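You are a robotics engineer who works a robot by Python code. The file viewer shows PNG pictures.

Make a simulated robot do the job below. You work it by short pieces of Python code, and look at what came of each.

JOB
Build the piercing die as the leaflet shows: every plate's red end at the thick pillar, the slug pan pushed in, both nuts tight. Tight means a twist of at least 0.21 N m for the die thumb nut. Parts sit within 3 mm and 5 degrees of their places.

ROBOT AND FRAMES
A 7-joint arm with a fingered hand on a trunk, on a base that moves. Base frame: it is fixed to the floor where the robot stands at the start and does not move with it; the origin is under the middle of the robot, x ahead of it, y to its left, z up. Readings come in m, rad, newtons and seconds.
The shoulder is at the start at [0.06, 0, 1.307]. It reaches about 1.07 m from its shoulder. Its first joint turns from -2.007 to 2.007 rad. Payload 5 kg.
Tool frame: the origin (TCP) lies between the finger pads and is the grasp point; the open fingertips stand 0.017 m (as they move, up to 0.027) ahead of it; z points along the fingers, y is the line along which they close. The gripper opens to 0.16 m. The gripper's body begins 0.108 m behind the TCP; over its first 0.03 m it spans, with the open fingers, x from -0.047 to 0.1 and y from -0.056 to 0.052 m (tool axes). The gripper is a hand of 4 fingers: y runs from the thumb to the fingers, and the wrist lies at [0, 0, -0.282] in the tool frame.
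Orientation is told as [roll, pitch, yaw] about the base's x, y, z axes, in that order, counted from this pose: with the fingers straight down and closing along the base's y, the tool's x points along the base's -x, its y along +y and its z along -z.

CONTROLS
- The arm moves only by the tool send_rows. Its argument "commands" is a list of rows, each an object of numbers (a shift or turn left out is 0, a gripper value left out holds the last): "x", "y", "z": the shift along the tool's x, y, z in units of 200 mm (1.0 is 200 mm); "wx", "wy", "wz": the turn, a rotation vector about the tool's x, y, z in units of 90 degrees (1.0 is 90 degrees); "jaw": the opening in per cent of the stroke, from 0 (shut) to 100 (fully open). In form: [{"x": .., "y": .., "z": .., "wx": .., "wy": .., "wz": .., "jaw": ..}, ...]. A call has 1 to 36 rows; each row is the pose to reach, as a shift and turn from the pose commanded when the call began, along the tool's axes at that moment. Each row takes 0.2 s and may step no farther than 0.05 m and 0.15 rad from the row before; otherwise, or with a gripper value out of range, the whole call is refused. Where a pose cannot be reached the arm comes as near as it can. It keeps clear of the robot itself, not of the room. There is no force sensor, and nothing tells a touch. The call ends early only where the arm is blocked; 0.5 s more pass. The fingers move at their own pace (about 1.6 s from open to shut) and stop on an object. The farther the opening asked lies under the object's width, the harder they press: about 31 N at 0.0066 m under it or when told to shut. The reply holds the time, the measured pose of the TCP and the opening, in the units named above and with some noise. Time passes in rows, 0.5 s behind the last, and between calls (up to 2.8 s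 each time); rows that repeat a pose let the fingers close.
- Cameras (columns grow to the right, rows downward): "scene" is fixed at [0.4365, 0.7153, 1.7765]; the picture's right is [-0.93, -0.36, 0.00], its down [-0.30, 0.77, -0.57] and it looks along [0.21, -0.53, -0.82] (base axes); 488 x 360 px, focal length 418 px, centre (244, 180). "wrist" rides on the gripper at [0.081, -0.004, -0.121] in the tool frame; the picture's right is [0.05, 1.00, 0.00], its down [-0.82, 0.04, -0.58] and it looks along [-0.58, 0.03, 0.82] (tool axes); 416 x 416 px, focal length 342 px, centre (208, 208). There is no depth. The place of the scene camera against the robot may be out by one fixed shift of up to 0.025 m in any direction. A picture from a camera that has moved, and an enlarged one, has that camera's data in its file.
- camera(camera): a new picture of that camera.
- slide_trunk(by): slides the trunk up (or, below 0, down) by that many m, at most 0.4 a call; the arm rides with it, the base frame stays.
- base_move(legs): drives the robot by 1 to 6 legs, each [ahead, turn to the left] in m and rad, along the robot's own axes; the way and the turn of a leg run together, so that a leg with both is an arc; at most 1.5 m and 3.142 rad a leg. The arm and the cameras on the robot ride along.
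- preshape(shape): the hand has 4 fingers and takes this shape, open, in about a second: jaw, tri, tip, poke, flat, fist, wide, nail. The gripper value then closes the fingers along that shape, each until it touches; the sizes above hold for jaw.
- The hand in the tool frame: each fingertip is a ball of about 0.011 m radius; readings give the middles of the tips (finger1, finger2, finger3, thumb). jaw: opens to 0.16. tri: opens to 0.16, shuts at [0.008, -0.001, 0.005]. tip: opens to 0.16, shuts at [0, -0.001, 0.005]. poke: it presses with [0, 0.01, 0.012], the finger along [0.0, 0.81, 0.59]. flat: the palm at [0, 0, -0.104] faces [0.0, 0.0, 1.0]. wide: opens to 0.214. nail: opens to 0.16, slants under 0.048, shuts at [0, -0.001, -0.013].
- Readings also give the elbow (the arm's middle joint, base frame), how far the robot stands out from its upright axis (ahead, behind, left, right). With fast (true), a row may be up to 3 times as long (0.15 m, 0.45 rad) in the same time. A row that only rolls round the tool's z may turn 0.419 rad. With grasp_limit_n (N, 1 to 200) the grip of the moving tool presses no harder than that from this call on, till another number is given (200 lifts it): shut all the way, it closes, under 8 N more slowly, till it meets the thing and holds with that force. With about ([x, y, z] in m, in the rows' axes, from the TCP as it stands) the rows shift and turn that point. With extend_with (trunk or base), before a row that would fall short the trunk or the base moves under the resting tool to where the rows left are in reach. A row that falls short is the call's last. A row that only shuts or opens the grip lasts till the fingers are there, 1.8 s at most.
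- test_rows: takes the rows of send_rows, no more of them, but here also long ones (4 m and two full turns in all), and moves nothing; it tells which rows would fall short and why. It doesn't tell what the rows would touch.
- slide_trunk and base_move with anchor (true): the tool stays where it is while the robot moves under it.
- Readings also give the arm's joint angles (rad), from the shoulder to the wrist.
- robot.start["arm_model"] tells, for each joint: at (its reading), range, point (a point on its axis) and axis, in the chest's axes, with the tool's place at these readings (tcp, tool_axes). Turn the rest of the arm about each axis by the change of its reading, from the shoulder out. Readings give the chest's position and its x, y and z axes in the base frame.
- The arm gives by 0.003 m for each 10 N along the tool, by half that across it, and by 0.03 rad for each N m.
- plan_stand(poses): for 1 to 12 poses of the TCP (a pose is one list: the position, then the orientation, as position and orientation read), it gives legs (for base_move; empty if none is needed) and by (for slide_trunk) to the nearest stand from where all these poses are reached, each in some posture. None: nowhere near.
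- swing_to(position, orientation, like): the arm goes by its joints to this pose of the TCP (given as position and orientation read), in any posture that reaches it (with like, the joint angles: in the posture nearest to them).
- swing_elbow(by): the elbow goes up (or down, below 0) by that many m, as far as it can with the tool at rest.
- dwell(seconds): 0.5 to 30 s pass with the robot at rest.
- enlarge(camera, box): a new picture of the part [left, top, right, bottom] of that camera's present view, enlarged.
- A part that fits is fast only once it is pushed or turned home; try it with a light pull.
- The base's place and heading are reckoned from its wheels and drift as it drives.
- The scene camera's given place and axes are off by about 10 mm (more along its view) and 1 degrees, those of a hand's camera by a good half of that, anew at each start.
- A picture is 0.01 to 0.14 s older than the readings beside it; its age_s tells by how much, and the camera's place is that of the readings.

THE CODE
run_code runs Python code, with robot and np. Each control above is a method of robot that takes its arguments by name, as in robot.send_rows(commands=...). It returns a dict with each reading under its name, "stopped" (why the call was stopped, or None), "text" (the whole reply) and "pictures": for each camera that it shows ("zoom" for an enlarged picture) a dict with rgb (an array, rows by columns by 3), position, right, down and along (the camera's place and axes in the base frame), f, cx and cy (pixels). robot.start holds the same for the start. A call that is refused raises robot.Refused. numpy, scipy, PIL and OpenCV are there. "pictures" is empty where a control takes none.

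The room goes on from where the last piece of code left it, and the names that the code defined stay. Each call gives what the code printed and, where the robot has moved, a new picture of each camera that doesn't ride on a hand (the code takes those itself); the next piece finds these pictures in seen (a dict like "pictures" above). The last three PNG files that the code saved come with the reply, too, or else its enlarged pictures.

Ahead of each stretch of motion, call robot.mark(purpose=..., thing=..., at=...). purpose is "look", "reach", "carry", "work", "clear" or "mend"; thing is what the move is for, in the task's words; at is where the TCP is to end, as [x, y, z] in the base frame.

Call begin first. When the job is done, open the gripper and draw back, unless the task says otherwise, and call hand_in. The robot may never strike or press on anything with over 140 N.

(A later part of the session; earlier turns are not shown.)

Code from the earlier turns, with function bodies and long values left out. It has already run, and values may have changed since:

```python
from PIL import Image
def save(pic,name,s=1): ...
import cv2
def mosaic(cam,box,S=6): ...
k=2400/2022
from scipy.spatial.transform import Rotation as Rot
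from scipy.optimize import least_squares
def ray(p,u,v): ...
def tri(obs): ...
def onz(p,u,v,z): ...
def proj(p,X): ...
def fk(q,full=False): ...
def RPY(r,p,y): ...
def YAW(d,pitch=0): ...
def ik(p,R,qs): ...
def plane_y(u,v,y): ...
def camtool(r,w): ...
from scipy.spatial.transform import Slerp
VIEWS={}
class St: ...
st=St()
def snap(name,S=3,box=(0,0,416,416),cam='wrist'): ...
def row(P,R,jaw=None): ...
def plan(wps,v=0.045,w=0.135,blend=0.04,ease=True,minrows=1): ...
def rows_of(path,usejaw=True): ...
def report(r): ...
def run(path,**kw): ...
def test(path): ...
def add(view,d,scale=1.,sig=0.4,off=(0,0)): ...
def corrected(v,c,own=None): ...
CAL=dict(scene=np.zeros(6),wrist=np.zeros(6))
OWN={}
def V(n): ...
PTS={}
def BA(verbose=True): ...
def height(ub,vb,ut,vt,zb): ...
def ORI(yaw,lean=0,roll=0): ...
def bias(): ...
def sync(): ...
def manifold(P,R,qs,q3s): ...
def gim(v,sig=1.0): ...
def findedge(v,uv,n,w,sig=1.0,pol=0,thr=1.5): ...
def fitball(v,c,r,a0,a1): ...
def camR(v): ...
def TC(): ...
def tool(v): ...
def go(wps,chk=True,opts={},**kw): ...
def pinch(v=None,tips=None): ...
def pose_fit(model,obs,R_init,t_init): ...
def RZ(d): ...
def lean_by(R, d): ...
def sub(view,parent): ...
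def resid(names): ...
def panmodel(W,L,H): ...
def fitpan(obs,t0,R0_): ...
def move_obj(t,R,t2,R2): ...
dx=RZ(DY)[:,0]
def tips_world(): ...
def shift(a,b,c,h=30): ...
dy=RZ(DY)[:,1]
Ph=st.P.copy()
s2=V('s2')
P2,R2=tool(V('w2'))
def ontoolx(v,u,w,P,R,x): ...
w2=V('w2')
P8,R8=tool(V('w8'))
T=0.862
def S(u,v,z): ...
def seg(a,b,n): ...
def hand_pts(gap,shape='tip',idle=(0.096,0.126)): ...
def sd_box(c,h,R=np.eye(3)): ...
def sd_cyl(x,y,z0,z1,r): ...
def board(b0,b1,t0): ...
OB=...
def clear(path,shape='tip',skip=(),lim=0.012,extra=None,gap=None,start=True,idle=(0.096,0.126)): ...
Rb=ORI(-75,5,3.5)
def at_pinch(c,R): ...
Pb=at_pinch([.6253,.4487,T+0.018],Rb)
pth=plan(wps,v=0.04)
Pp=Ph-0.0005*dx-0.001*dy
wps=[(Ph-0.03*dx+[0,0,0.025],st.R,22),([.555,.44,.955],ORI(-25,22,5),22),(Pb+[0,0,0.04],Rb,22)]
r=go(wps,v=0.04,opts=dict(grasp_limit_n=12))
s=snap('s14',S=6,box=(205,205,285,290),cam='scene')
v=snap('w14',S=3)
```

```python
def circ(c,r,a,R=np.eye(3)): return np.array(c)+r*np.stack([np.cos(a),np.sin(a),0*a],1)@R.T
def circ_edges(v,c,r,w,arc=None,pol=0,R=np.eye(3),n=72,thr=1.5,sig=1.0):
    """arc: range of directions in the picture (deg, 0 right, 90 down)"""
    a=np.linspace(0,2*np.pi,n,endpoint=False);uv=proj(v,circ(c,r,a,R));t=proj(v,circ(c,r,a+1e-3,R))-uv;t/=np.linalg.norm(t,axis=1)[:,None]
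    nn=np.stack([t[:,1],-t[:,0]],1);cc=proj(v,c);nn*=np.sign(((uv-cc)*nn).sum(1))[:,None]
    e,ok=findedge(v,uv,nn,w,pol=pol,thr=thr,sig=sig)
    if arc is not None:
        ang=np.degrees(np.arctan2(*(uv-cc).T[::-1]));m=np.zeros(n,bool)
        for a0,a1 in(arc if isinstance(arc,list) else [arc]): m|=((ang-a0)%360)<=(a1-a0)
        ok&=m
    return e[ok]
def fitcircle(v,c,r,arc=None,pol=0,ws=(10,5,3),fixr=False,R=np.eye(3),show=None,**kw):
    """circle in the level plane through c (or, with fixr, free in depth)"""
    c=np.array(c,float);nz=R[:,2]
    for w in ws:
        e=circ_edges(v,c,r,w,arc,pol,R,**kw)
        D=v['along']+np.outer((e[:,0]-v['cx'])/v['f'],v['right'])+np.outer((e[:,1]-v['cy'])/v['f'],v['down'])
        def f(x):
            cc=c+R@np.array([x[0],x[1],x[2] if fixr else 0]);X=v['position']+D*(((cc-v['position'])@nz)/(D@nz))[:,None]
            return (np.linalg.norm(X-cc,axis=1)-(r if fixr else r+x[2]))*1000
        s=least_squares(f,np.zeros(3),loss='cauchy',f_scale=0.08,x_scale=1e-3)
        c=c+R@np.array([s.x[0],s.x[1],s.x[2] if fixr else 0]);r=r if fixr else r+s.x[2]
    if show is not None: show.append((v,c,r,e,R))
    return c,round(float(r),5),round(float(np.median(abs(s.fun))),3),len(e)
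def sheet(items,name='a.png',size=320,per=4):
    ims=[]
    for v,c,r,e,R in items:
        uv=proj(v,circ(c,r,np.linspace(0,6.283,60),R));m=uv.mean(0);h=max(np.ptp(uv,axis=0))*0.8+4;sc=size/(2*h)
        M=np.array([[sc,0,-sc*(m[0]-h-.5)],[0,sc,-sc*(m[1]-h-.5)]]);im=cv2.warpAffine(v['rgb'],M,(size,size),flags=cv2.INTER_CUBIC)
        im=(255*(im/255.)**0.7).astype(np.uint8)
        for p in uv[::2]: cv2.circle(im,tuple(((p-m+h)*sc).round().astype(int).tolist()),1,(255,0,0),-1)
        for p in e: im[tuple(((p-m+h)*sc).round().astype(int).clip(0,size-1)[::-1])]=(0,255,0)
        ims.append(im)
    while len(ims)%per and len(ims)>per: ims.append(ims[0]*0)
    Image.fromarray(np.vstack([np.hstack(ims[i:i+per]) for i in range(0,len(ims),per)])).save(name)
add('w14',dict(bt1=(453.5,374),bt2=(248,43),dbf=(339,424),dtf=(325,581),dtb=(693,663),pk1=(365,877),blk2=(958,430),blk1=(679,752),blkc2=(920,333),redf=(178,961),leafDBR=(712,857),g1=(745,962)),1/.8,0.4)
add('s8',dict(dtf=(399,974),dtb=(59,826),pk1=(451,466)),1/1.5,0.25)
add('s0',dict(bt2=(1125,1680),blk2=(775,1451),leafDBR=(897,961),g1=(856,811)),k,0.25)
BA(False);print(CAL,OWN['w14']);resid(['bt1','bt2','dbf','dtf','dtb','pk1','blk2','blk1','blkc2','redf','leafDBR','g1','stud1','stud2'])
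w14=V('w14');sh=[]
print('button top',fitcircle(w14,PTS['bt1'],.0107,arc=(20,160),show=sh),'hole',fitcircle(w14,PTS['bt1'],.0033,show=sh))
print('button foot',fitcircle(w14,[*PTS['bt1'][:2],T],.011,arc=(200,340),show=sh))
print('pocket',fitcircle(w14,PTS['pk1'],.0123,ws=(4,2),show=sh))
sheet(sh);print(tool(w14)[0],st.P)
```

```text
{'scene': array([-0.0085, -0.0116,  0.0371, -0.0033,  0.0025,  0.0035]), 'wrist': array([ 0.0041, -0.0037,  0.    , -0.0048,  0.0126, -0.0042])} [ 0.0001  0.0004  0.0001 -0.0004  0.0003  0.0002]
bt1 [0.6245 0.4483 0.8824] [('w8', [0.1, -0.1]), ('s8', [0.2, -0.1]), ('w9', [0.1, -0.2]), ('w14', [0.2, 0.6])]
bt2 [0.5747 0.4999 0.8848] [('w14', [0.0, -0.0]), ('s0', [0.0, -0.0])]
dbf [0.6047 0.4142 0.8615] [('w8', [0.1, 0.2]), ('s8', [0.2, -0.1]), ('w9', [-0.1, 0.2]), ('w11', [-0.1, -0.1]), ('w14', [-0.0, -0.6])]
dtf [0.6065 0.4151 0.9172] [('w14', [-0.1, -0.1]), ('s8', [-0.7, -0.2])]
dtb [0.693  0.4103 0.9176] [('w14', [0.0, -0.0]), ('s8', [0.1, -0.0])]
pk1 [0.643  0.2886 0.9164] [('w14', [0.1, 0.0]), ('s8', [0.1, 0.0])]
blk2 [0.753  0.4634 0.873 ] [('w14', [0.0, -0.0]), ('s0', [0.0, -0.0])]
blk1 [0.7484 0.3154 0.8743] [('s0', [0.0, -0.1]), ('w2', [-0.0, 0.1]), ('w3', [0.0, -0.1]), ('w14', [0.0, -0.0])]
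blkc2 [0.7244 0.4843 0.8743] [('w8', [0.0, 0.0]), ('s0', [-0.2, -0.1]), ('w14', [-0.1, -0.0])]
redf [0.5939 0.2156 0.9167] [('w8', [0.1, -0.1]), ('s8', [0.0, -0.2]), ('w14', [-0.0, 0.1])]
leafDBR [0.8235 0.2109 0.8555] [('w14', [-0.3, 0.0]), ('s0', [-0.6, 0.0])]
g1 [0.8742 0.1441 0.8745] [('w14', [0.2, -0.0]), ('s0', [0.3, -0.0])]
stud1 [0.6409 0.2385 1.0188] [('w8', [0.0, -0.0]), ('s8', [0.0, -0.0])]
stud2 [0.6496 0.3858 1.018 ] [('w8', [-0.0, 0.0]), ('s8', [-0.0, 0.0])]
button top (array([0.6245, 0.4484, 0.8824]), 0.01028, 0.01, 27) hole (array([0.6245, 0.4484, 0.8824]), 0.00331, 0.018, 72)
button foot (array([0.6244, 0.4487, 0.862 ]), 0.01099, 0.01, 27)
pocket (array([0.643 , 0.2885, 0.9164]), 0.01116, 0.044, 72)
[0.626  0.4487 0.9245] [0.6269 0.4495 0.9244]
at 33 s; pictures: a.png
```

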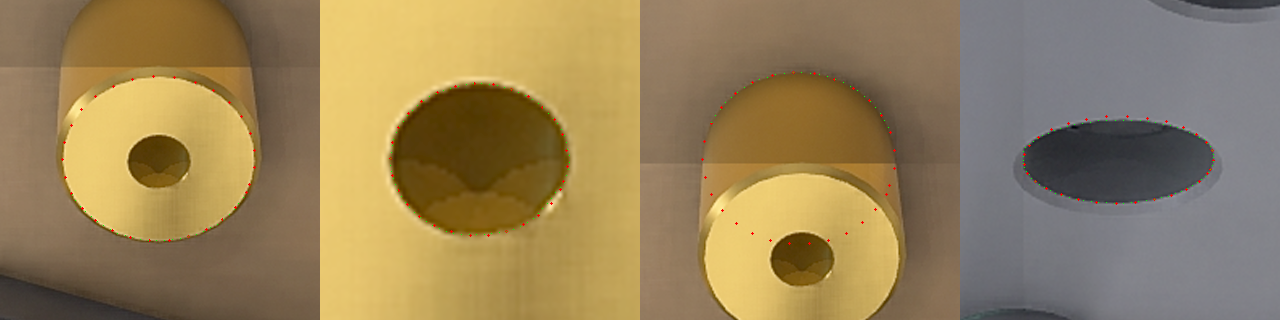

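```python
Rtc,ttc=TC();print('pinch centre by picture',ttc+Rtc@np.array([-0.0073,-0.002,0.150]))
def pc(v,off=(0.0003,-0.0007,0.0055)):
    P,R=tool(v);return P+R@np.array(off)
d=np.array([0.6245,0.4485,T+0.0175])-pc(w14);print(d)
robot.mark(purpose='reach',thing='die button',at=(st.P+d).tolist())
pth=plan([(st.P+d,None,19)],v=0.02);pth+=[(pth[-1][0],pth[-1][1],0.)]
r=run(pth,grasp_limit_n=12);print(r['fingertips'])
v=snap('w15',S=2,box=(0,100,416,308));save(v,'a.png')
```

```text
pinch centre by picture [-0.0006 -0.0015  0.0054]
[-0.0012  0.0001 -0.0394]
t 35.5 stop None pos [0.6254, 0.4499, 0.8848] err mm [-0.3  0.3 -0.2] rot err [ 0.001  0.    -0.001] gap 0.0172 q [-0.501, 1.117, 0.604, 1.611, -1.251, 0.909, 1.136] chest [0.2007, -0.0003, 1.3064]
[[0.0303, 0.1083, -0.0012], [-0.0002, 0.0188, 0.0051], [-0.03, 0.1134, -0.0051], [-0.0001, -0.0196, 0.0044]]
at 35 s; pictures: scene, a.png
```

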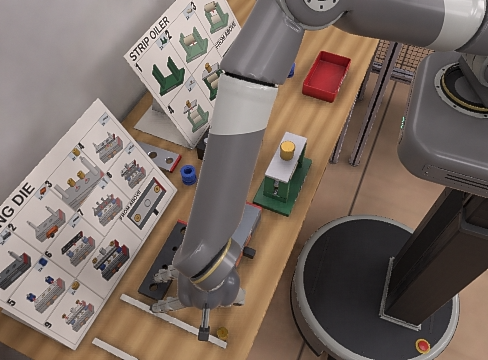

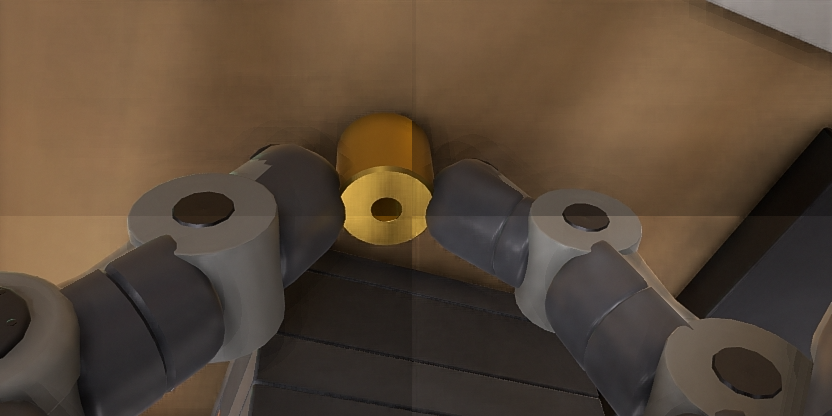

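```python
def bodypts(c,r,h,R): # spheres for a held cylinder, in the tool frame; c top centre in tool, R tool->world at upright
    dn=R.T@[0,0,-1.];return np.array([[*(c+dn*z),r] for z in np.linspace(r*.6,h-r*.6,3)])
P15,R15=tool(V('w15'));btop=R15.T@(np.array([.6245,.4485,T+.0215])-P15);print(btop)
Rq=ORI(-62,5,3.5);DT=0.917
pk2=np.array([.6455,.3372,DT]);pk1=np.array([.643,.2886,DT])
def over(c,h,R): return c+[0,0,h+.0215]-R@btop
wps=[(st.P+[-0.004,0.004,0.10],Rb,0),([.632,.43,1.055],ORI(-70,5,3.5),0),(over(pk2,0.115,Rq),Rq,0),(over(pk2,0.025,Rq),Rq,0)]
pth=plan(wps,v=0.04,blend=0.03);ex=bodypts(btop,.011,.022,R15)
clear(pth+[(over(pk2,-0.004,Rq),Rq,0)],skip=['bt1','table'],gap=0.02,extra=ex);clear([(over(pk1,0.12,Rq),Rq,20),(over(pk1,-0.004,Rq),Rq,20)],start=False)
```

```text
[ 0.0016 -0.0016  0.002 ]
clearance: {'black': (0.0012, 'f3', 0), 'strip': (0.0016, 'f1', 0), 'stud2': (0.0031, 'f1', 12), 'die': (-0.0094, 'held', 12), 'pil2': (0.0084, 'f1', 12)}
clearance: {'die': (-0.0002, 'th', 1)}
at 35 s; pictures: none, as the robot has not moved
```

```python
Rq=ORI(-70,5,3.5)
wps=[(st.P+[-0.004,0.004,0.11],Rb,0),([.632,.425,1.055],Rq,0),(over(pk2,0.11,Rq),Rq,0),(over(pk2,0.025,Rq),Rq,0)]
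clear(plan(wps,v=0.04,blend=0.03)+[(over(pk2,0.001,Rq),Rq,0)],skip=['bt1','table'],gap=0.02,extra=ex)
robot.mark(purpose='carry',thing='die button',at=over(pk2,-0.003,Rq).tolist())
r=go(wps,v=0.04,blend=0.03);print(r['fingertips'])
v=snap('w16',S=4);save(v,'b.png',0.6)
```

```text
clearance: {'black': (0.0012, 'f3', 0), 'strip': (0.0016, 'f1', 0), 'stud2': (0.007, 'held', 6.5), 'die': (-0.0044, 'held', 12)}
t 38.1 stop None pos [0.6485, 0.3351, 0.9649] err mm [ 1.1 -1.2 -0.9] rot err [-0.001  0.005  0.002] gap 0.0167 q [-0.225, 0.859, 0.672, 1.922, -1.213, 0.848, 0.965] chest [0.2007, -0.0003, 1.3064]
[[0.0294, 0.0943, 0.0041], [-0.0002, 0.0188, 0.0051], [-0.0303, 0.0976, 0.0041], [-0.0001, -0.0196, 0.0044]]
at 38 s; pictures: scene, b.png
```

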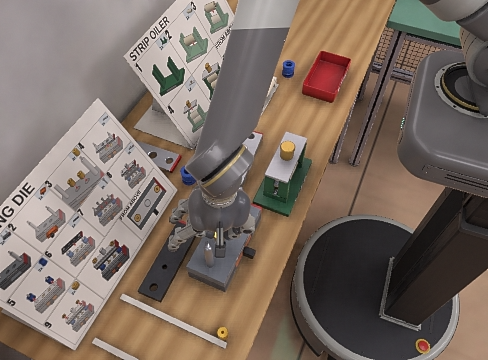

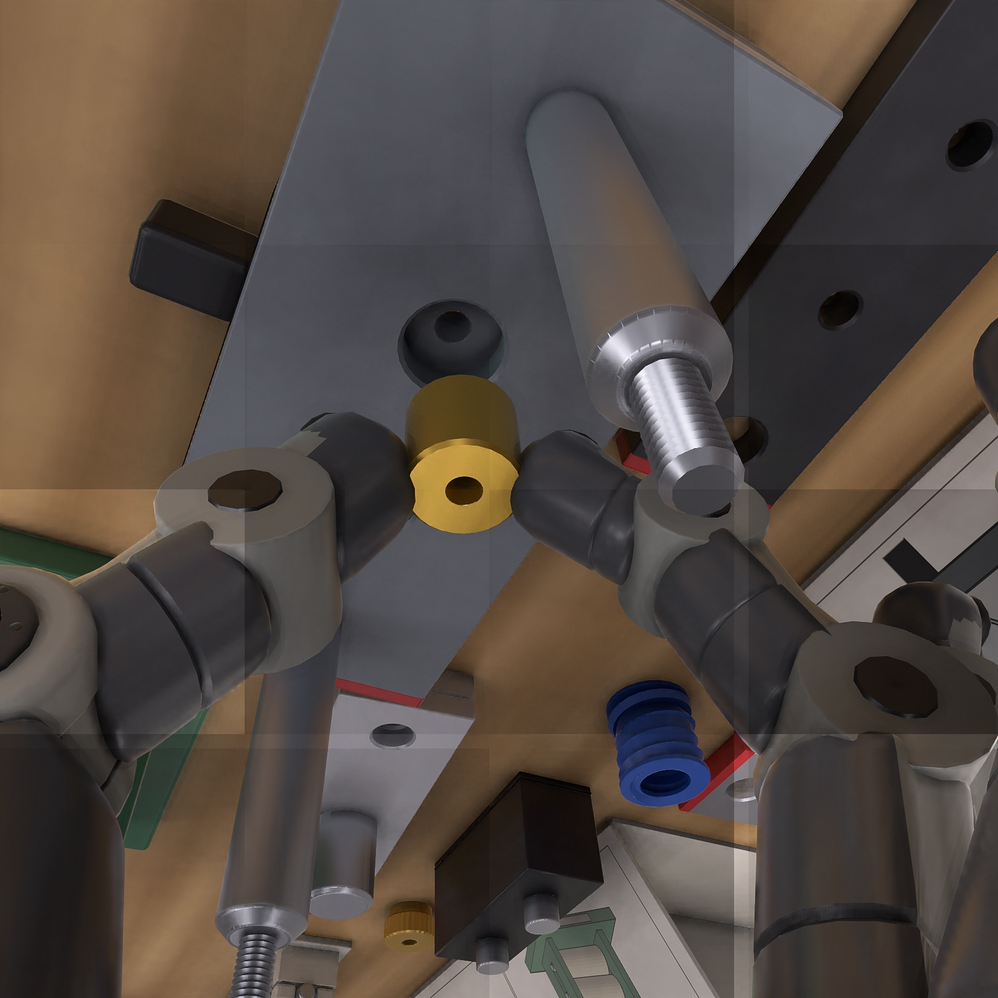

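```python
PAR={};PRI={}
def par(n,val,sig,mean=None):
    PAR[n]=np.atleast_1d(np.array(val,float));PRI[n]=(np.atleast_1d(np.array(val if mean is None else mean,float)),np.ones(len(PAR[n]))*sig)
def frame(p6): return p6[:3],Rot.from_rotvec(p6[3:6]).as_matrix()
class Feat:
    """kind 'c': circle(c,r); 'l': line(a,b); 's': silhouette of an upright cylinder (c,r,z0,z1,side). geo(p) in the body's frame"""
    def __init__(s,view,body,kind,geo,arc=None,pol=0,n=40,name='',occ=True,thr=1.5,wt=1.):
        s.__dict__.update(locals());s.e=None
    def pts(s,p,cam,t):
        o,R=frame(p[s.body]) if isinstance(s.body,str) else s.body(p,cam);g=s.geo(p)
        if s.kind=='c': X=circ(g[0],g[1],t*2*np.pi)
        elif s.kind=='l': X=np.array(g[0])+np.outer(t,np.subtract(g[1],g[0]))
        else:
            c,r,z0,z1,side=g;e=(R.T@(cam['position']-o))[:2]-np.array(c[:2]);d=np.linalg.norm(e);e/=d;q=r/d
            xy=np.array(c[:2])+r*(q*e+side*np.sqrt(1-q*q)*np.array([-e[1],e[0]]));X=np.c_[np.tile(xy,(len(t),1)),z0+t*(z1-z0)]
        return o+X@R.T
def camof(n,p): v=VIEWS[n];return corrected(v,p['cal_'+v['cam']],p.get('own_'+v.get('shot',n)))
def handmask(n):
    v=VIEWS[n]
    if 'mask' not in v:
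        c=V(n);m=np.zeros(v['rgb'].shape[:2],np.uint8)
        if v['cam']=='wrist':
            P,R=tool(c);ft=np.array(v['r']['fingertips']);H,lab=hand_pts(ft[1,1]-ft[3,1]-0.022,v['r']['shape'],(ft[0,1],ft[2,1]));H=H[[l[0] in 'ft' for l in lab]];H[:,1]+=(ft[1,1]+ft[3,1])/2+0.0015
            for h in H:
                X=P+R@h[:3];z=(X-c['position'])@c['along']
                if z>0.02: cv2.circle(m,tuple(proj(c,X).round().astype(int).tolist()),int(c['f']*(h[3]+.0008)/z),1,-1)
        v['mask']=m
    return v['mask']
OCC={}
def measure(F,w):
    cams={}
    for f in F:
        if f.view not in cams: cams[f.view]=camof(f.view,PAR)
        c=cams[f.view];t=(np.arange(f.n)+.5)/f.n;X=f.pts(PAR,c,t);uv=proj(c,X);T_=proj(c,f.pts(PAR,c,t+1e-4))-uv;T_/=np.linalg.norm(T_,axis=1)[:,None];nn=np.stack([T_[:,1],-T_[:,0]],1)
        ok=(X-c['position'])@c['along']>0.01
        if f.kind=='c':
            cc=uv.mean(0);nn*=np.sign(((uv-cc)*nn).sum(1))[:,None]
            if f.arc is not None:
                o,R=frame(PAR[f.body]) if isinstance(f.body,str) else f.body(PAR,c);ctr=X.mean(0);e=R.T@(c['position']-ctr)
                ang=np.degrees(t*2*np.pi-np.arctan2(e[1],e[0]));ang=abs((ang+180)%360-180)  # 0: the side nearest the camera
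                ok&=(ang>=f.arc[0])&(ang<=f.arc[1])
        e,g=findedge(c,np.nan_to_num(uv).clip(-1e4,1e4),nn,w,pol=f.pol,thr=f.thr);ok&=g
        if f.occ:
            m=handmask(f.view);ij=uv.round().astype(int);ij[:,0]=ij[:,0].clip(0,m.shape[1]-1);ij[:,1]=ij[:,1].clip(0,m.shape[0]-1);ok&=m[ij[:,1],ij[:,0]]==0
            D=c['position']-X;D/=np.linalg.norm(D,axis=1)[:,None];ss=np.arange(0.006,0.16,0.002);Q=(X[:,None]+D[:,None]*ss[None,:,None]).reshape(-1,3)
            for nm,sd in OCC.get(f.view,{}).items():
                if nm!=f.name: ok&=sd(Q).reshape(len(X),-1).min(1)>0.0007
        f.t,f.e,f.nn=t[ok],e[ok],nn[ok]
def solve(F,free,ws=(8,4,2.5),verbose=True,extra=None):
    for w in ws:
        measure(F,w);G=[f for f in F if len(f.t)>2];idx=np.cumsum([0]+[len(PAR[n]) for n in free]);sg=np.concatenate([PRI[n][1] for n in free]);mu=np.concatenate([PRI[n][0] for n in free])
        def unp(x):
            p=dict(PAR);p.update({n:x[a:b] for n,a,b in zip(free,idx[:-1],idx[1:])});return p
        def res(x,each=False):
            p=unp(x);cams={n:camof(n,p) for n in {f.view for f in G}}
            r=[((proj(cams[f.view],f.pts(p,cams[f.view],f.t))-f.e)*f.nn).sum(1) for f in G]
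            if each: return r
            sc=max(0.4,w/6);r=np.concatenate([np.sign(a)*np.sqrt(np.log1p((a/sc)**2))*f.wt*min(1,np.sqrt(12/len(a))) for a,f in zip(r,G)])
            return np.r_[r,(x-mu)/sg,extra(p) if extra else []]
        s=least_squares(res,np.concatenate([PAR[n] for n in free]),x_scale=np.minimum(sg,0.002),max_nfev=25);PAR.update(unp(s.x))
    cov=np.linalg.inv(s.jac.T@s.jac);sd=np.sqrt(np.diag(cov))
    if verbose:
        for n,a,b in zip(free,idx[:-1],idx[1:]): print(n,(PAR[n]*1000).round(2),'+-',(sd[a:b]*1000).round(2))
        print([(f.view,f.name,len(r),round(float(np.median(abs(r))),1)) for f,r in zip(G,res(s.x,True)) if np.median(abs(r))>0.7])
def overlay(F,view,name='a.png',box=None,scale=1.,gamma=0.75):
    c=camof(view,PAR);im=c['rgb'];l,t,r,b=box or (0,0,im.shape[1],im.shape[0]);im=cv2.resize(im[t:b,l:r],None,fx=scale,fy=scale,interpolation=cv2.INTER_AREA if scale<1 else cv2.INTER_CUBIC);im=(255*(im/255.)**gamma).astype(np.uint8)
    for f in F:
        if f.view!=view: continue
        for p in proj(c,f.pts(PAR,c,(np.arange(f.n)+.5)/f.n)): cv2.circle(im,tuple(((p-[l,t])*scale-.5).clip(-1e4,1e4).round().astype(int).tolist()),1,(255,0,0),-1)
        if f.e is not None:
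            for p in f.e: cv2.circle(im,tuple(((p-[l,t])*scale-.5).round().astype(int).tolist()),1,(0,255,0),-1)
    Image.fromarray(im).save(name)
add('w16',dict(dtb=(842,113),stud2=(702,488),pk2=(453,345),top2=(393,735),diec3=(419,707),nutB=(409,941),pu1=(492,968),pu2=(541,927),sprB=(665,782),g1=(742,790),shank=(341,902)),1/.6,0.4)
add('s8',dict(pk2=(367,626)),1/1.5,0.25);add('s0',dict(pu1=(1090,642),pu2=(1047,710),sprB=(950,861),shank=(1223,750)),k,0.25)
BA(False);print(CAL,OWN['w16']);resid(['dtb','stud2','pk2','pk1','top2','diec3','nutB','pu1','pu2','sprB','g1','shank'])
```

```text
{'scene': array([-0.0045, -0.0108,  0.0372, -0.0022, -0.0014,  0.0052]), 'wrist': array([ 0.0039, -0.0037, -0.    , -0.0048,  0.0122, -0.004 ])} [-0.0007  0.0003 -0.0003 -0.      0.0003  0.0006]
dtb [0.693  0.41   0.9178] [('w14', [0.1, 0.0]), ('s8', [0.0, -0.0]), ('w16', [-0.1, -0.0])]
stud2 [0.6488 0.3854 1.018 ] [('w8', [-0.0, -0.0]), ('s8', [0.1, 0.1]), ('w16', [0.0, 0.0])]
pk2 [0.6473 0.332  0.9069] [('w16', [0.1, 0.0]), ('s8', [0.3, 0.1])]
pk1 [0.6428 0.2883 0.9166] [('w14', [0.1, 0.0]), ('s8', [0.1, 0.0])]
top2 [0.6973 0.1435 0.8827] [('s0', [0.0, -0.0]), ('w2', [0.1, 0.1]), ('w3', [-0.1, -0.1]), ('w4', [0.1, -0.1]), ('w8', [0.1, 0.1]), ('w16', [-0.0, 0.1])]
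diec3 [0.6837 0.2119 0.918 ] [('s0', [0.1, -0.1]), ('w2', [-0.2, -0.4]), ('w3', [-0.1, 1.1]), ('w16', [-0.1, -0.1])]
nutB [ 0.7756 -0.053   0.8795] [('s0', [0.0, -0.0]), ('w0', [0.2, -0.1]), ('w1', [0.5, 0.5]), ('w7', [-0.2, -0.3]), ('w16', [-0.0, 0.0])]
pu1 [0.7886 0.0311 0.9221] [('w16', [0.1, 0.0]), ('s0', [0.1, -0.0])]
pu2 [0.7905 0.0812 0.9226] [('w16', [0.1, -0.0]), ('s0', [0.1, -0.0])]
sprB [0.8071 0.1699 0.898 ] [('w16', [-0.2, 0.0]), ('s0', [-0.2, 0.1])]
g1 [0.8741 0.1424 0.8742] [('w14', [-0.1, -0.0]), ('s0', [0.7, -0.1]), ('w16', [0.4, -0.1])]
shank [0.7008 0.0708 0.9182] [('w16', [-0.2, -0.0]), ('s0', [-0.5, -0.1])]
at 38 s; pictures: none, as the robot has not moved
```

```python
par('cal_wrist',CAL['wrist'],np.r_[[.001]*3,[.003]*3]);par('cal_scene',CAL['scene'],np.r_[[.004]*3,[.004]*3])
def regview(n): par('own_'+n,OWN.get(n,np.zeros(6)),np.r_[[.0008]*3,[.003]*3],mean=np.zeros(6))
for n in('w8','w9','w14','w15','w16'): regview(n)
par('die',[.6443,.3123,.9172,0,0,np.radians(-3.0)],[.005,.005,.005,.001,.001,.02])
for n,v in dict(W=.0445,L=.0995,H=.0555,p=.0245,q=.0738,ro=.0123,ri=.0115,ch=.001,rh=.0035,dp=.012,r1=.009,r2=.008,hs=.082,ht=.1012,rt=.003).items(): par(n,v,.002)
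def diefeats(v,sides=True,pockets=(1,2),top=True):
    F=[];L=lambda g,nm,**k:F.append(Feat(v,'die','l',g,name=nm,**k));Cc=lambda g,nm,**k:F.append(Feat(v,'die','c',g,name=nm,**k))
    g=lambda p,*ns:[p[n][0] for n in ns]
    cam=camof(v,PAR);o,R=frame(PAR['die']);e=R.T@(cam['position']-o)
    if top:
        for sx in(-1,1):
            if sx*e[0]<PAR['W'][0]: L(lambda p,sx=sx:([sx*p['W'][0],-.09,0],[sx*p['W'][0],.095,0]),'topx%d'%sx)
    if sides:
        if e[0]<-.06: L(lambda p:([-p['W'][0],-.095,-p['H'][0]],[-p['W'][0],.095,-p['H'][0]]),'botfront')
        if e[1]>.12: L(lambda p:([-.04,p['L'][0],-p['H'][0]],[.04,p['L'][0],-p['H'][0]]),'botend')
    for i,s in((1,-1),(2,1)):
        if i in pockets:
            Cc(lambda p,s=s:([0,s*p['p'][0],0],p['ro'][0]),'rim%d'%i,arc=(0,70),n=60)
            Cc(lambda p,s=s:([0,s*p['p'][0],-p['ch'][0]],p['ri'][0]),'inner%d'%i,arc=(95,180),n=60)
        for side in(-1,1): F.append(Feat(v,'die','s',lambda p,s=s,i=i,side=side:([0,s*p['q'][0]],p['r%d'%i][0],0.004,p['hs'][0]-.003,side),name='pil%d'%i,n=30))
        Cc(lambda p,s=s:([0,s*p['q'][0],p['ht'][0]],p['rt'][0]),'stud%d'%i,arc=(100,180),n=30)
    return F
def dieocc():
    o,R=frame(PAR['die']);d={}
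    for i,s in((1,-1),(2,1)):
        c=o+R@[0,s*PAR['q'][0],0];d['pil%d'%i]=sd_cyl(c[0],c[1],o[2],o[2]+.084,PAR['r%d'%i][0]);d['stud%d'%i]=sd_cyl(c[0],c[1],o[2],o[2]+.101,.004)
    return d
for n in('w8','w9','w14','w15','w16','s8'): OCC[n]=dieocc()
OCC['w16']['btn']=sd_cyl(.6465,.3355,.94,.963,.012);OCC['w15']['btn']=sd_cyl(.6245,.4485,T,.883,.012)
FD=diefeats('w14')+diefeats('w16')+diefeats('s8')+[f for f in diefeats('w8',pockets=(),top=False) ]
DIM=['W','L','H','p','q','ro','ri','ch','r1','r2','ht','rt']
solve(FD,['die','own_w8','own_w14','own_w16','cal_scene']+DIM,ws=(10,6,4,2.5))
overlay(FD,'w16',scale=.6)
```

```text
die [644.36 312.55 917.41   0.19  -0.08 -52.77] +- [0.61 0.61 0.66 0.84 0.87 1.49]
own_w8 [-0.39  0.03  0.5   2.39 -1.19  1.19] +- [0.65 0.59 0.64 0.89 2.14 1.59]
own_w14 [ 0.45 -0.41  0.53  0.87  0.37  1.04] +- [0.52 0.55 0.53 1.05 0.99 1.5 ]
own_w16 [ 0.05  0.28 -0.95 -1.18  1.07 -1.22] +- [0.52 0.49 0.52 0.94 0.97 1.49]
cal_scene [-4.43 -7.06 37.05  2.27 -1.69  4.63] +- [0.95 1.27 2.   1.27 1.16 1.36]
W [44.73] +- [0.12]
L [99.82] +- [0.3]
H [54.96] +- [0.28]
p [24.02] +- [0.07]
q [74.] +- [0.2]
ro [11.63] +- [0.06]
ri [11.21] +- [0.04]
ch [0.63] +- [0.06]
r1 [9.47] +- [0.03]
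r2 [7.94] +- [0.02]
ht [102.46] +- [0.34]
rt [3.07] +- [0.1]
[('w16', 'inner2', 10, 0.9), ('w8', 'pil1', 9, 1.3)]
at 38 s; pictures: a.png
```

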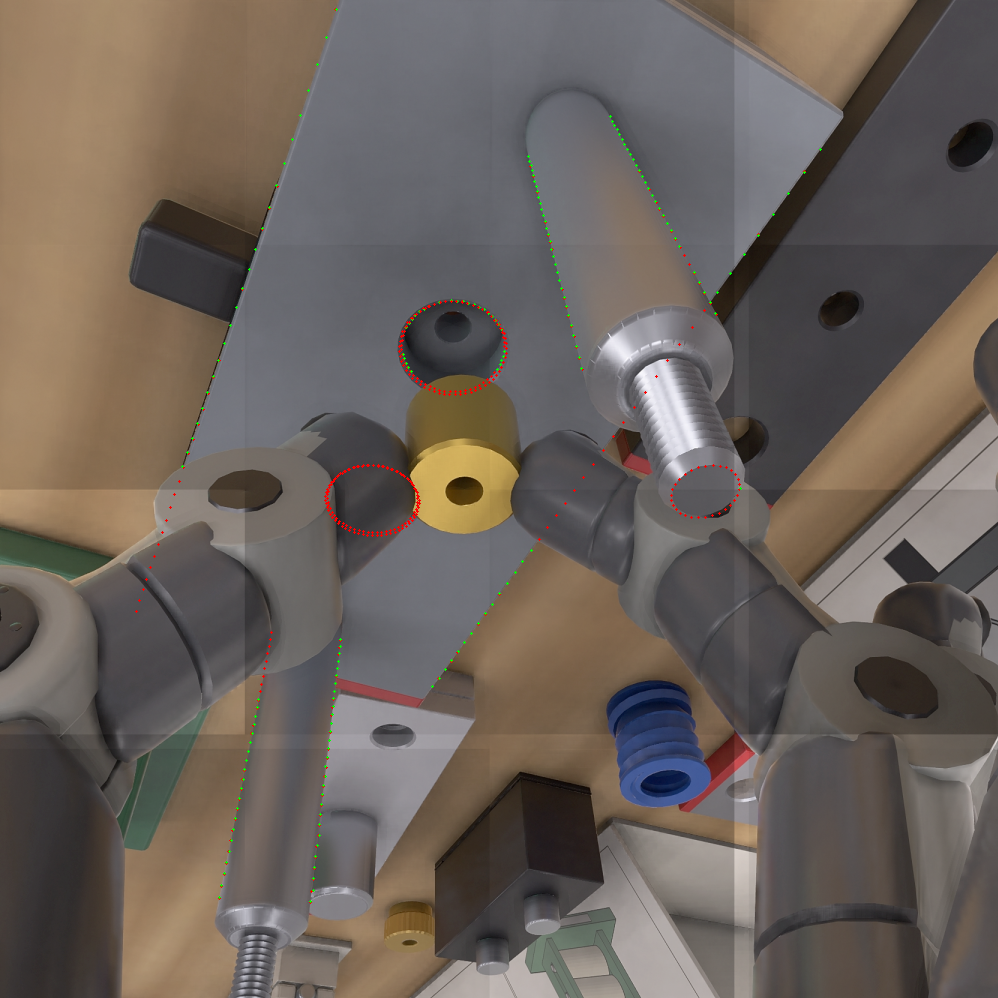

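```python
v=snap('w16b',S=6,box=(150,110,235,235));v['shot']='w16'
im=v['rgb'];Image.fromarray((255*(im/255.)**0.65).astype(np.uint8)).resize((765,1125),Image.LANCZOS).save('a.png')
```

```text
at 38 s; pictures: a.png
```

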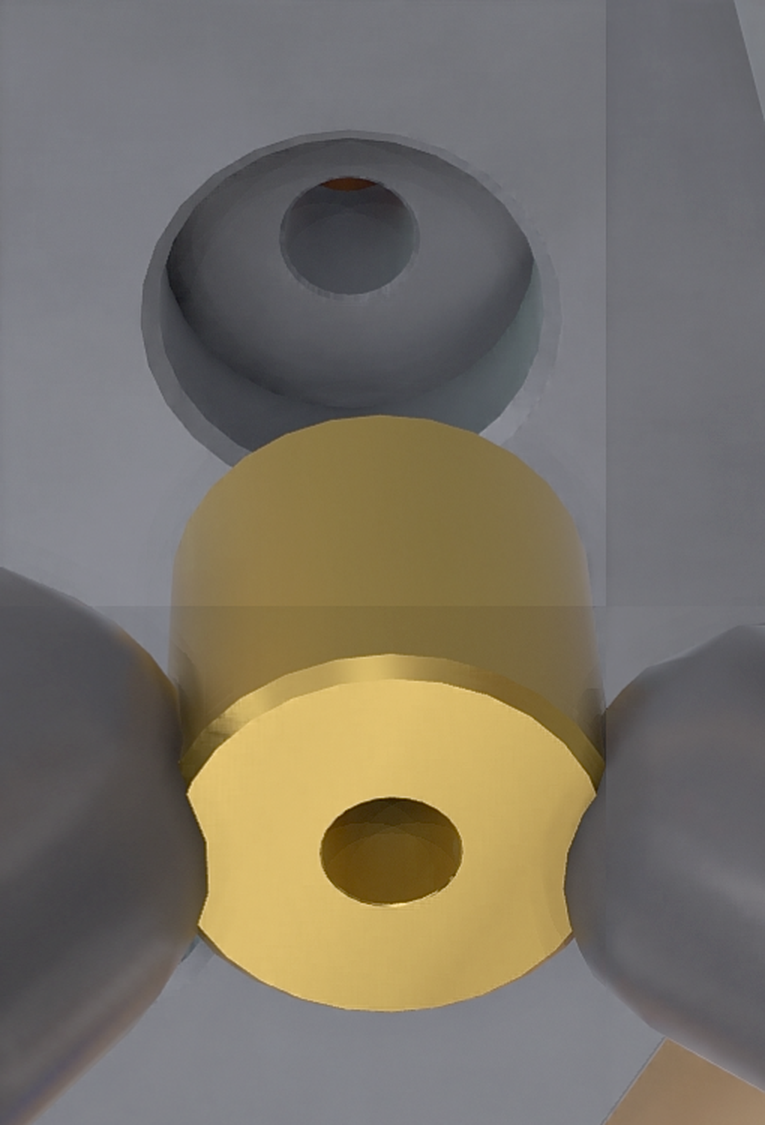

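```python
def handmask(n):
    v=VIEWS[n]
    if 'dmask' not in v:
        c=V(n);m=np.full(v['rgb'].shape[:2],9,np.float32)
        if v['cam']=='wrist':
            P,R=tool(c);ft=np.array(v['r']['fingertips']);H,lab=hand_pts(ft[1,1]-ft[3,1]-0.022,v['r']['shape'],(ft[0,1],ft[2,1]));H=H[[l[0] in 'ft' for l in lab]];H[:,1]+=(ft[1,1]+ft[3,1])/2+0.0015
            X=P+H[:,:3]@R.T;z=(X-c['position'])@c['along']
            for j in np.argsort(-z):
                if z[j]>0.02: cv2.circle(m,tuple(proj(c,X[j]).round().astype(int).tolist()),int(c['f']*(H[j,3]+.0003)/z[j]),float(z[j]-H[j,3]*1.3),-1)
        v['dmask']=m
    return v['dmask']
import inspect
def measure(F,w):
    cams={}
    for f in F:
        if f.view not in cams: cams[f.view]=camof(f.view,PAR)
        c=cams[f.view];t=(np.arange(f.n)+.5)/f.n;X=f.pts(PAR,c,t);uv=proj(c,X);T_=proj(c,f.pts(PAR,c,t+1e-4))-uv;T_/=np.linalg.norm(T_,axis=1)[:,None];nn=np.stack([T_[:,1],-T_[:,0]],1)
        dep=(X-c['position'])@c['along'];ok=dep>0.01
        if f.kind=='c':
            cc=uv.mean(0);nn*=np.sign(((uv-cc)*nn).sum(1))[:,None]
            if f.arc is not None:
                o,R=frame(PAR[f.body]) if isinstance(f.body,str) else f.body(PAR,c);ctr=X.mean(0);e=R.T@(c['position']-ctr)
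                ang=np.degrees(t*2*np.pi-np.arctan2(e[1],e[0]));ang=abs((ang+180)%360-180)
                m=np.zeros(len(t),bool)
                for a0,a1 in(f.arc if isinstance(f.arc,list) else [f.arc]): m|=(ang>=a0)&(ang<=a1)
                ok&=m
        e,g=findedge(c,np.nan_to_num(uv).clip(-1e4,1e4),nn,w,pol=f.pol,thr=f.thr);ok&=g
        if f.occ:
            m=handmask(f.view);ij=uv.round().astype(int);ij[:,0]=ij[:,0].clip(0,m.shape[1]-1);ij[:,1]=ij[:,1].clip(0,m.shape[0]-1);ok&=m[ij[:,1],ij[:,0]]>dep
            D=c['position']-X;D/=np.linalg.norm(D,axis=1)[:,None];ss=np.arange(0.006,0.16,0.002);Q=(X[:,None]+D[:,None]*ss[None,:,None]).reshape(-1,3)
            for nm,sd in OCC.get(VIEWS[f.view].get('shot',f.view),{}).items():
                if not f.name.startswith(nm): ok&=sd(Q).reshape(len(X),-1).min(1)>0.0007
        f.t,f.e,f.nn=t[ok],e[ok],nn[ok]
def diefeats(v,sides=True,pockets=(1,2),top=True,pil=(0.004,0.078)):
    F=[];L=lambda g,nm,**k:F.append(Feat(v,'die','l',g,name=nm,**k));Cc=lambda g,nm,**k:F.append(Feat(v,'die','c',g,name=nm,**k))
    cam=camof(v,PAR);o,R=frame(PAR['die']);e=R.T@(cam['position']-o)
    if top:
        for sx in(-1,1):
            if sx*e[0]<PAR['W'][0]: L(lambda p,sx=sx:([sx*p['W'][0],-.09,0],[sx*p['W'][0],.095,0]),'topx%d'%sx)
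    if sides:
        if e[0]<-.06: L(lambda p:([-p['W'][0],-.095,-p['H'][0]],[-p['W'][0],.095,-p['H'][0]]),'botfront')
        if e[1]>.12: L(lambda p:([-.04,p['L'][0],-p['H'][0]],[.04,p['L'][0],-p['H'][0]]),'botend')
    for i,s in((1,-1),(2,1)):
        if i in pockets:
            steep=np.hypot(e[0],e[1]-s*.024)/e[2]<0.9
            Cc(lambda p,s=s:([0,s*p['p'][0],-p['ch'][0]],p['ri'][0]),'inner%d'%i,arc=(0,180) if steep else (80,180),n=60,pol=1,thr=1.)
        if pil:
            for side in(-1,1): F.append(Feat(v,'die','s',lambda p,s=s,i=i,side=side:([0,s*p['q'][0]],p['r%d'%i][0],pil[0],pil[1],side),name='pil%d'%i,n=30))
        Cc(lambda p,s=s:([0,s*p['q'][0],p['ht'][0]],p['rt'][0]),'stud%d'%i,arc=(0,180),n=30)
    return F
for n,v in dict(bR=.011,bRt=.0103,bRh=.0033,bH=.0215).items(): par(n,v,.001)
def btnfeats(v,body,held=True):
    return [Feat(v,body,'c',lambda p:([0,0,p['bH'][0]],p['bRt'][0]),arc=[(0,50),(130,180)] if held else None,name='btn top',n=80,occ=False),
            Feat(v,body,'c',lambda p:([0,0,p['bH'][0]],p['bRh'][0]),name='btn hole',occ=False),
            Feat(v,body,'c',lambda p:([0,0,0],p['bR'][0]),arc=(0,75),name='btn foot',n=80,occ=False)]
PAR['ch'][:]=.0012;PRI['ch']=(np.array([.0012]),np.array([.0003]));PAR['ri'][:]=.0113
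par('b1xy',[.6245,.4485],.003)
def b1body(p,cam): return np.r_[p['b1xy'],p['die'][2]-p['H'][0]],np.eye(3)
def held0(view,c_tool,Rtool_up):
    P,R=tool(camof(view,PAR));return np.r_[P+R@c_tool,Rot.from_matrix(R@Rtool_up).as_rotvec()]
c16=camof('w16b',PAR);top=onz(c16,391/1.5,851/1.5,0.9635)
par('h16',np.r_[top-[0,0,.0215],0,0,0],[.003,.003,.003,.1,.1,1e-4])
FD=diefeats('w14')+diefeats('w16',pockets=())+diefeats('s8')+diefeats('w8',pockets=(),top=False)+[f for f in diefeats('w16b') if f.name=='inner2']
FB=btnfeats('w14',b1body,False)+btnfeats('w16b','h16')
solve(btnfeats('w16b','h16'),['h16'],ws=(16,8,4),verbose=False)
DIM=['W','L','H','p','q','ri','ch','r1','r2','ht','rt']
solve(FD+FB,['die','own_w8','own_w14','own_w16','cal_scene','b1xy','h16','bR','bRt','bRh','bH']+DIM,ws=(6,4,2.5))
overlay(FD+FB,'w16b',scale=1.2)
def indie(X): o,R=frame(PAR['die']);return R.T@(np.array(X)-o)
print('foot in die frame',indie(PAR['h16'][:3]))
```

```text
die [644.32 312.6  916.95  -0.04  -0.16 -52.98] +- [0.59 0.59 0.65 0.82 0.83 1.49]
own_w8 [-0.39  0.09  0.55  2.24 -0.86  1.1 ] +- [0.65 0.59 0.62 0.89 2.09 1.59]
own_w14 [ 0.45 -0.35  0.35  0.99  1.32  1.2 ] +- [0.51 0.54 0.52 1.06 0.97 1.49]
own_w16 [ 0.12  0.2  -0.83 -0.17  2.33 -1.11] +- [0.5  0.47 0.5  0.91 0.91 1.49]
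cal_scene [-4.26 -7.05 37.16  1.99 -1.88  4.65] +- [0.93 1.07 1.98 1.07 1.14 1.35]
b1xy [624.28 448.58] +- [0.54 0.49]
h16 [647.27 335.55 942.49  -5.79  -0.51  -0.  ] +- [0.59 0.58 0.69 2.39 1.73 0.1 ]
bR [10.87] +- [0.05]
bRt [10.13] +- [0.04]
bRh [3.33] +- [0.02]
bH [21.25] +- [0.11]
W [44.84] +- [0.12]
L [100.03] +- [0.29]
H [54.46] +- [0.27]
p [24.05] +- [0.07]
q [73.96] +- [0.19]
ri [11.22] +- [0.03]
ch [0.47] +- [0.08]
r1 [9.45] +- [0.03]
r2 [7.95] +- [0.02]
ht [102.83] +- [0.32]
rt [2.95] +- [0.01]
[('w8', 'pil1', 9, 1.0)]
foot in die frame [0.0017 0.0231 0.0255]
at 38 s; pictures: a.png
```

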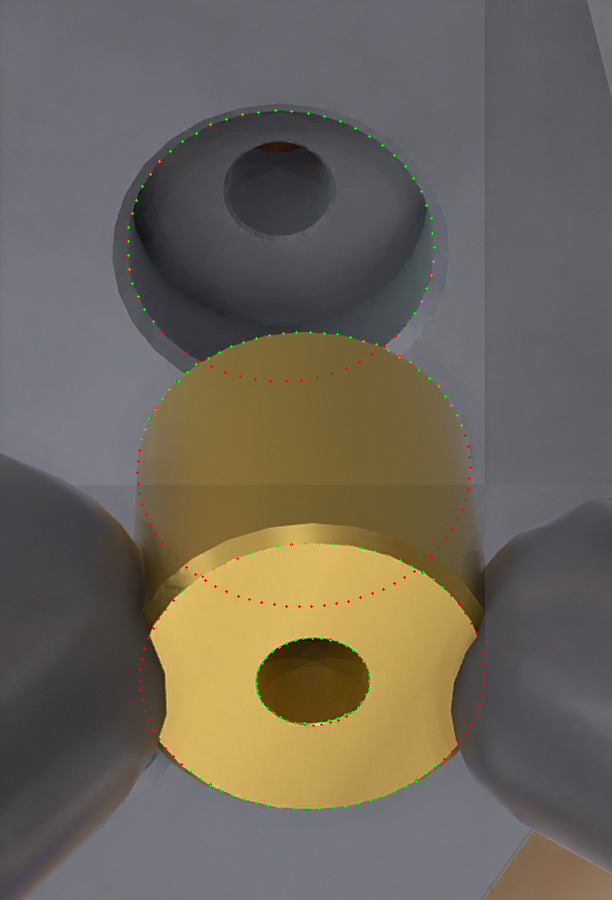

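```python
def dieR(): return frame(PAR['die'])[1]
def dieP(x): o,R=frame(PAR['die']);return o+R@np.array(x)
def carry_est(hold,view0,view1):
    """held pose predicted in view1 from view0"""
    a,b=camof(view0,PAR),camof(view1,PAR);A=camR(b)@camR(a).T;o,R=frame(PAR[hold])
    return np.r_[b['position']+A@(o-a['position']),Rot.from_matrix(A@R).as_rotvec()]
def shot(n,S=4,box=(0,0,416,416),fine=None,prev=None):
    v=snap(n,S=S,box=box);regview(n);OCC[n]=dieocc()
    if prev: PAR['own_'+n]=PAR['own_'+prev].copy()
    if fine: f=snap(n+'b',S=6,box=fine);f['shot']=n
    return v
d=dieP([0,.024,.0025])-PAR['h16'][:3]
r=go([(st.P+d,None,0)],v=0.012)
shot('w17',fine=(155,135,225,230),prev='w16')
par('h17',carry_est('h16','w16','w17'),[.003,.003,.003,.1,.1,1e-4])
def btnocc(h): o=PAR[h][:3];return sd_cyl(o[0],o[1],o[2],o[2]+.0215,.0109)
OCC['w17']['btn']=btnocc('h17')
F=diefeats('w17',pockets=(1,))+btnfeats('w17b','h17')
solve(F,['own_w17','h17'],ws=(14,8,4,2.5))
print('foot in die frame',indie(PAR['h17'][:3]))
F+=[f for f in diefeats('w17b') if f.name=='inner2']
overlay(F,'w17b',scale=1.4)
```

```text
t 39.2 stop None pos [0.6459, 0.3365, 0.9428] err mm [ 0.2 -0.9  0.1] rot err [-0.    -0.001  0.001] gap 0.0167 q [-0.258, 0.895, 0.634, 1.92, -1.25, 0.805, 1.026] chest [0.2008, -0.0003, 1.3064]
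own_w17 [-0.37  0.75 -0.57 -7.44 -2.61  0.08] +- [0.04 0.03 0.02 0.25 0.28 0.14]
h17 [645.64 336.42 919.66 -10.76 -10.98   0.07] +- [0.03 0.06 0.08 1.11 1.19 0.1 ]
[('w17', 'topx1', 20, 0.8), ('w17', 'pil2', 26, 1.1), ('w17', 'stud2', 6, 0.7)]
foot in die frame [0.0001 0.0239 0.0027]
at 39 s; pictures: scene, a.png
```

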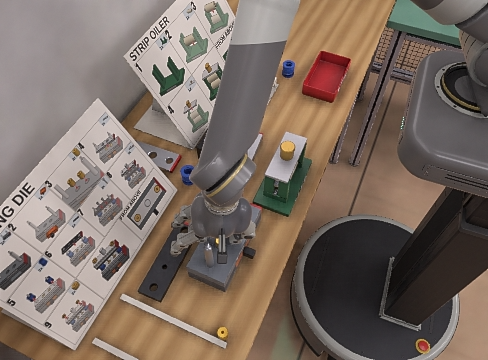

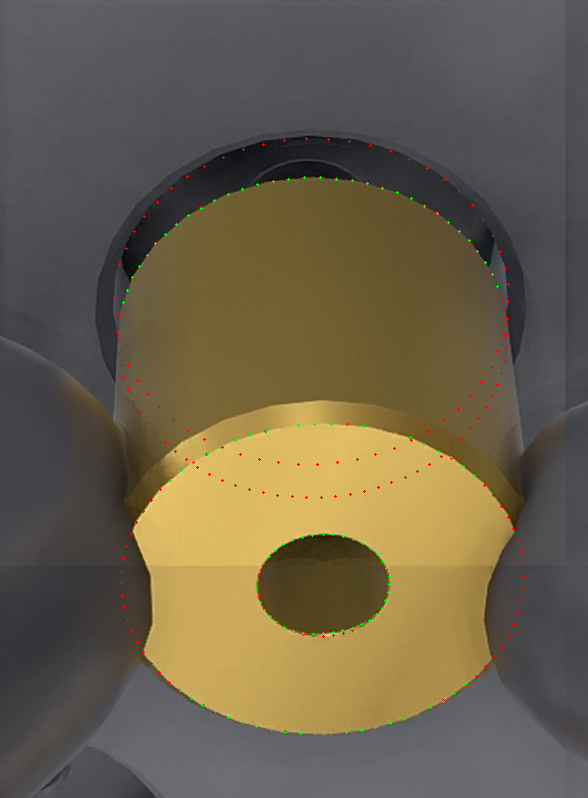

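```python
P1=st.P+[0,0,-0.0062]
r=run([(st.P+[0,0,-0.0035],st.R,0.),(P1,st.R,0.),(P1,st.R,0.),(P1,st.R,19.)]);print(r['fingertips'])
shot('w18',S=3,fine=(155,125,225,230),prev='w17');save(VIEWS['w18b'],'a.png',1.2)
```

```text
t 41.3 stop None pos [0.6451, 0.3367, 0.9371] err mm [-0.6 -0.7  0.6] rot err [ 0.002 -0.     0.001] gap 0.0346 q [-0.265, 0.906, 0.625, 1.915, -1.255, 0.796, 1.035] chest [0.2007, -0.0005, 1.3064]
[[0.0295, 0.1228, -0.0133], [-0.0001, 0.0256, 0.0058], [-0.0305, 0.1246, -0.0138], [-0.0004, -0.0307, 0.0049]]
at 41 s; pictures: scene, a.png
```

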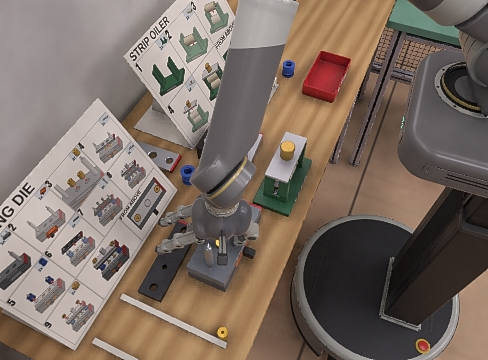

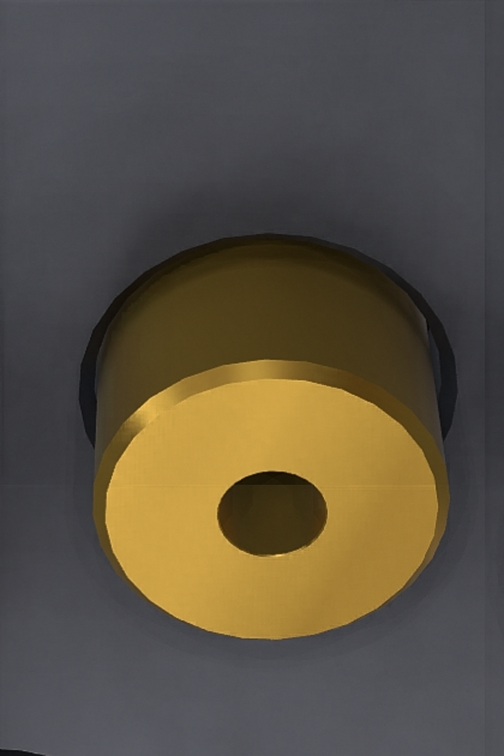

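```python
par('h18',np.r_[dieP([0,.024,-.009]),0,0,0],[.002,.002,.004,.03,.03,1e-4]);OCC['w18']['btn']=btnocc('h18')
F=diefeats('w18',pockets=(1,))
solve(F,['own_w18'],ws=(10,6,3))
F=btnfeats('w18b','h18',False)[:2]
solve(F,['h18'],ws=(25,14,8,4,2.5));print('foot in die frame',indie(PAR['h18'][:3]))
c=camof('w16b',PAR);o,d=ray(c,348/1.5,236/1.5);pk=dieP([0,.024,0]);s=((pk-o)[:2]@d[:2])/(d[:2]@d[:2]);print('pocket floor',indie(o+s*d))
Rb2=ORI(-60,0,2.5);Pb2=np.array([.5747,.4999,T+.0175])-Rb2@[0.0003,-0.0007,0.0055]
for yaw in(-90,-75,-60,-45,-30,-105,-120):
    R_=ORI(yaw,0,2.5);print(yaw,end=' ');clear([(Pb2,R_,22)],start=False,skip=['bt1'],lim=.01)
```

```text
own_w18 [ 1.15  0.58 -0.32 -0.95  1.2  -0.96] +- [0.06 0.04 0.03 0.25 0.29 0.27]
[]
h18 [645.58 336.25 908.27  -0.72  -0.19  -0.  ] +- [0.12 0.22 0.21 3.94 3.86 0.1 ]
[]
foot in die frame [ 0.      0.0237 -0.0087]
pocket floor [-0.      0.024  -0.0099]
-90 clearance: {'table': (0.004, 'th', 0), 'bt2': (0.0044, 'f2', 1), 'strip': (0.0033, 'f1', 0)}
-75 clearance: {'table': (0.004, 'th', 0), 'bt2': (0.0043, 'f2', 0), 'strip': (0.0005, 'f2', 0)}
-60 clearance: {'table': (0.004, 'th', 0), 'bt2': (0.0043, 'f2', 0), 'strip': (-0.0013, 'f2', 0)}
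-45 clearance: {'table': (0.004, 'th', 0), 'bt2': (0.0044, 'f2', 1), 'strip': (-0.0013, 'f2', 0)}
-30 clearance: {'table': (0.004, 'th', 0), 'bt2': (0.0044, 'f2', 0), 'strip': (-0.0013, 'f2', 0)}
-105 clearance: {'table': (0.004, 'th', 0), 'bt2': (0.0045, 'f2', 1), 'strip': (0.0029, 'f1', 0)}
-120 clearance: {'table': (0.004, 'th', 0), 'die': (-0.0128, 'f3', 0), 'bt2': (0.0046, 'f2', 1), 'strip': (0.0006, 'th', 0)}
at 41 s; pictures: none, as the robot has not moved
```

```python
OB.pop('bt1');c=dieP([0,.024,0]);OB['btA']=sd_cyl(c[0],c[1],.9,.93,.011)
Rb2=ORI(-90,0,3.5);OFF=np.array([0.0003,-0.0007,0.0055]);Pb2=np.array([.5747,.4999,T+.0175])-Rb2@OFF
wps=[(st.P+[0,0,0.125],st.R,22),([.60,.455,1.055],ORI(-85,1,3.5),22),(Pb2+[0,0,0.04],Rb2,22)]
clear(plan(wps,v=0.045,blend=.035)+[(Pb2,Rb2,22)])
robot.mark(purpose='reach',thing='die button',at=Pb2.tolist())
r=go(wps,v=0.045,blend=.035);print(r['fingertips'])
v=shot('w19',S=4);save(v,'b.png',0.55)
```

```text
clearance: {'die': (-0.0003, 'th', 0), 'stud2': (0.0061, 'f1', 0), 'btA': (0.0025, 'th', 0), 'bt2': (0.0043, 'f2', 12), 'table': (0.0035, 'th', 12), 'strip': (0.0048, 'f1', 12)}
t 44.1 stop None pos [0.5754, 0.502, 0.9274] err mm [0.3 2.4 2.4] rot err [-0.003 -0.003 -0.001] gap 0.0342 q [-0.585, 1.037, 0.625, 1.632, -1.148, 0.887, 1.436] chest [0.2006, -0.0004, 1.3062]
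[[0.0293, 0.1256, -0.0152], [-0.0001, 0.0274, 0.0058], [-0.0307, 0.124, -0.0149], [0.0001, -0.0299, 0.0036]]
at 44 s; pictures: scene, b.png
```

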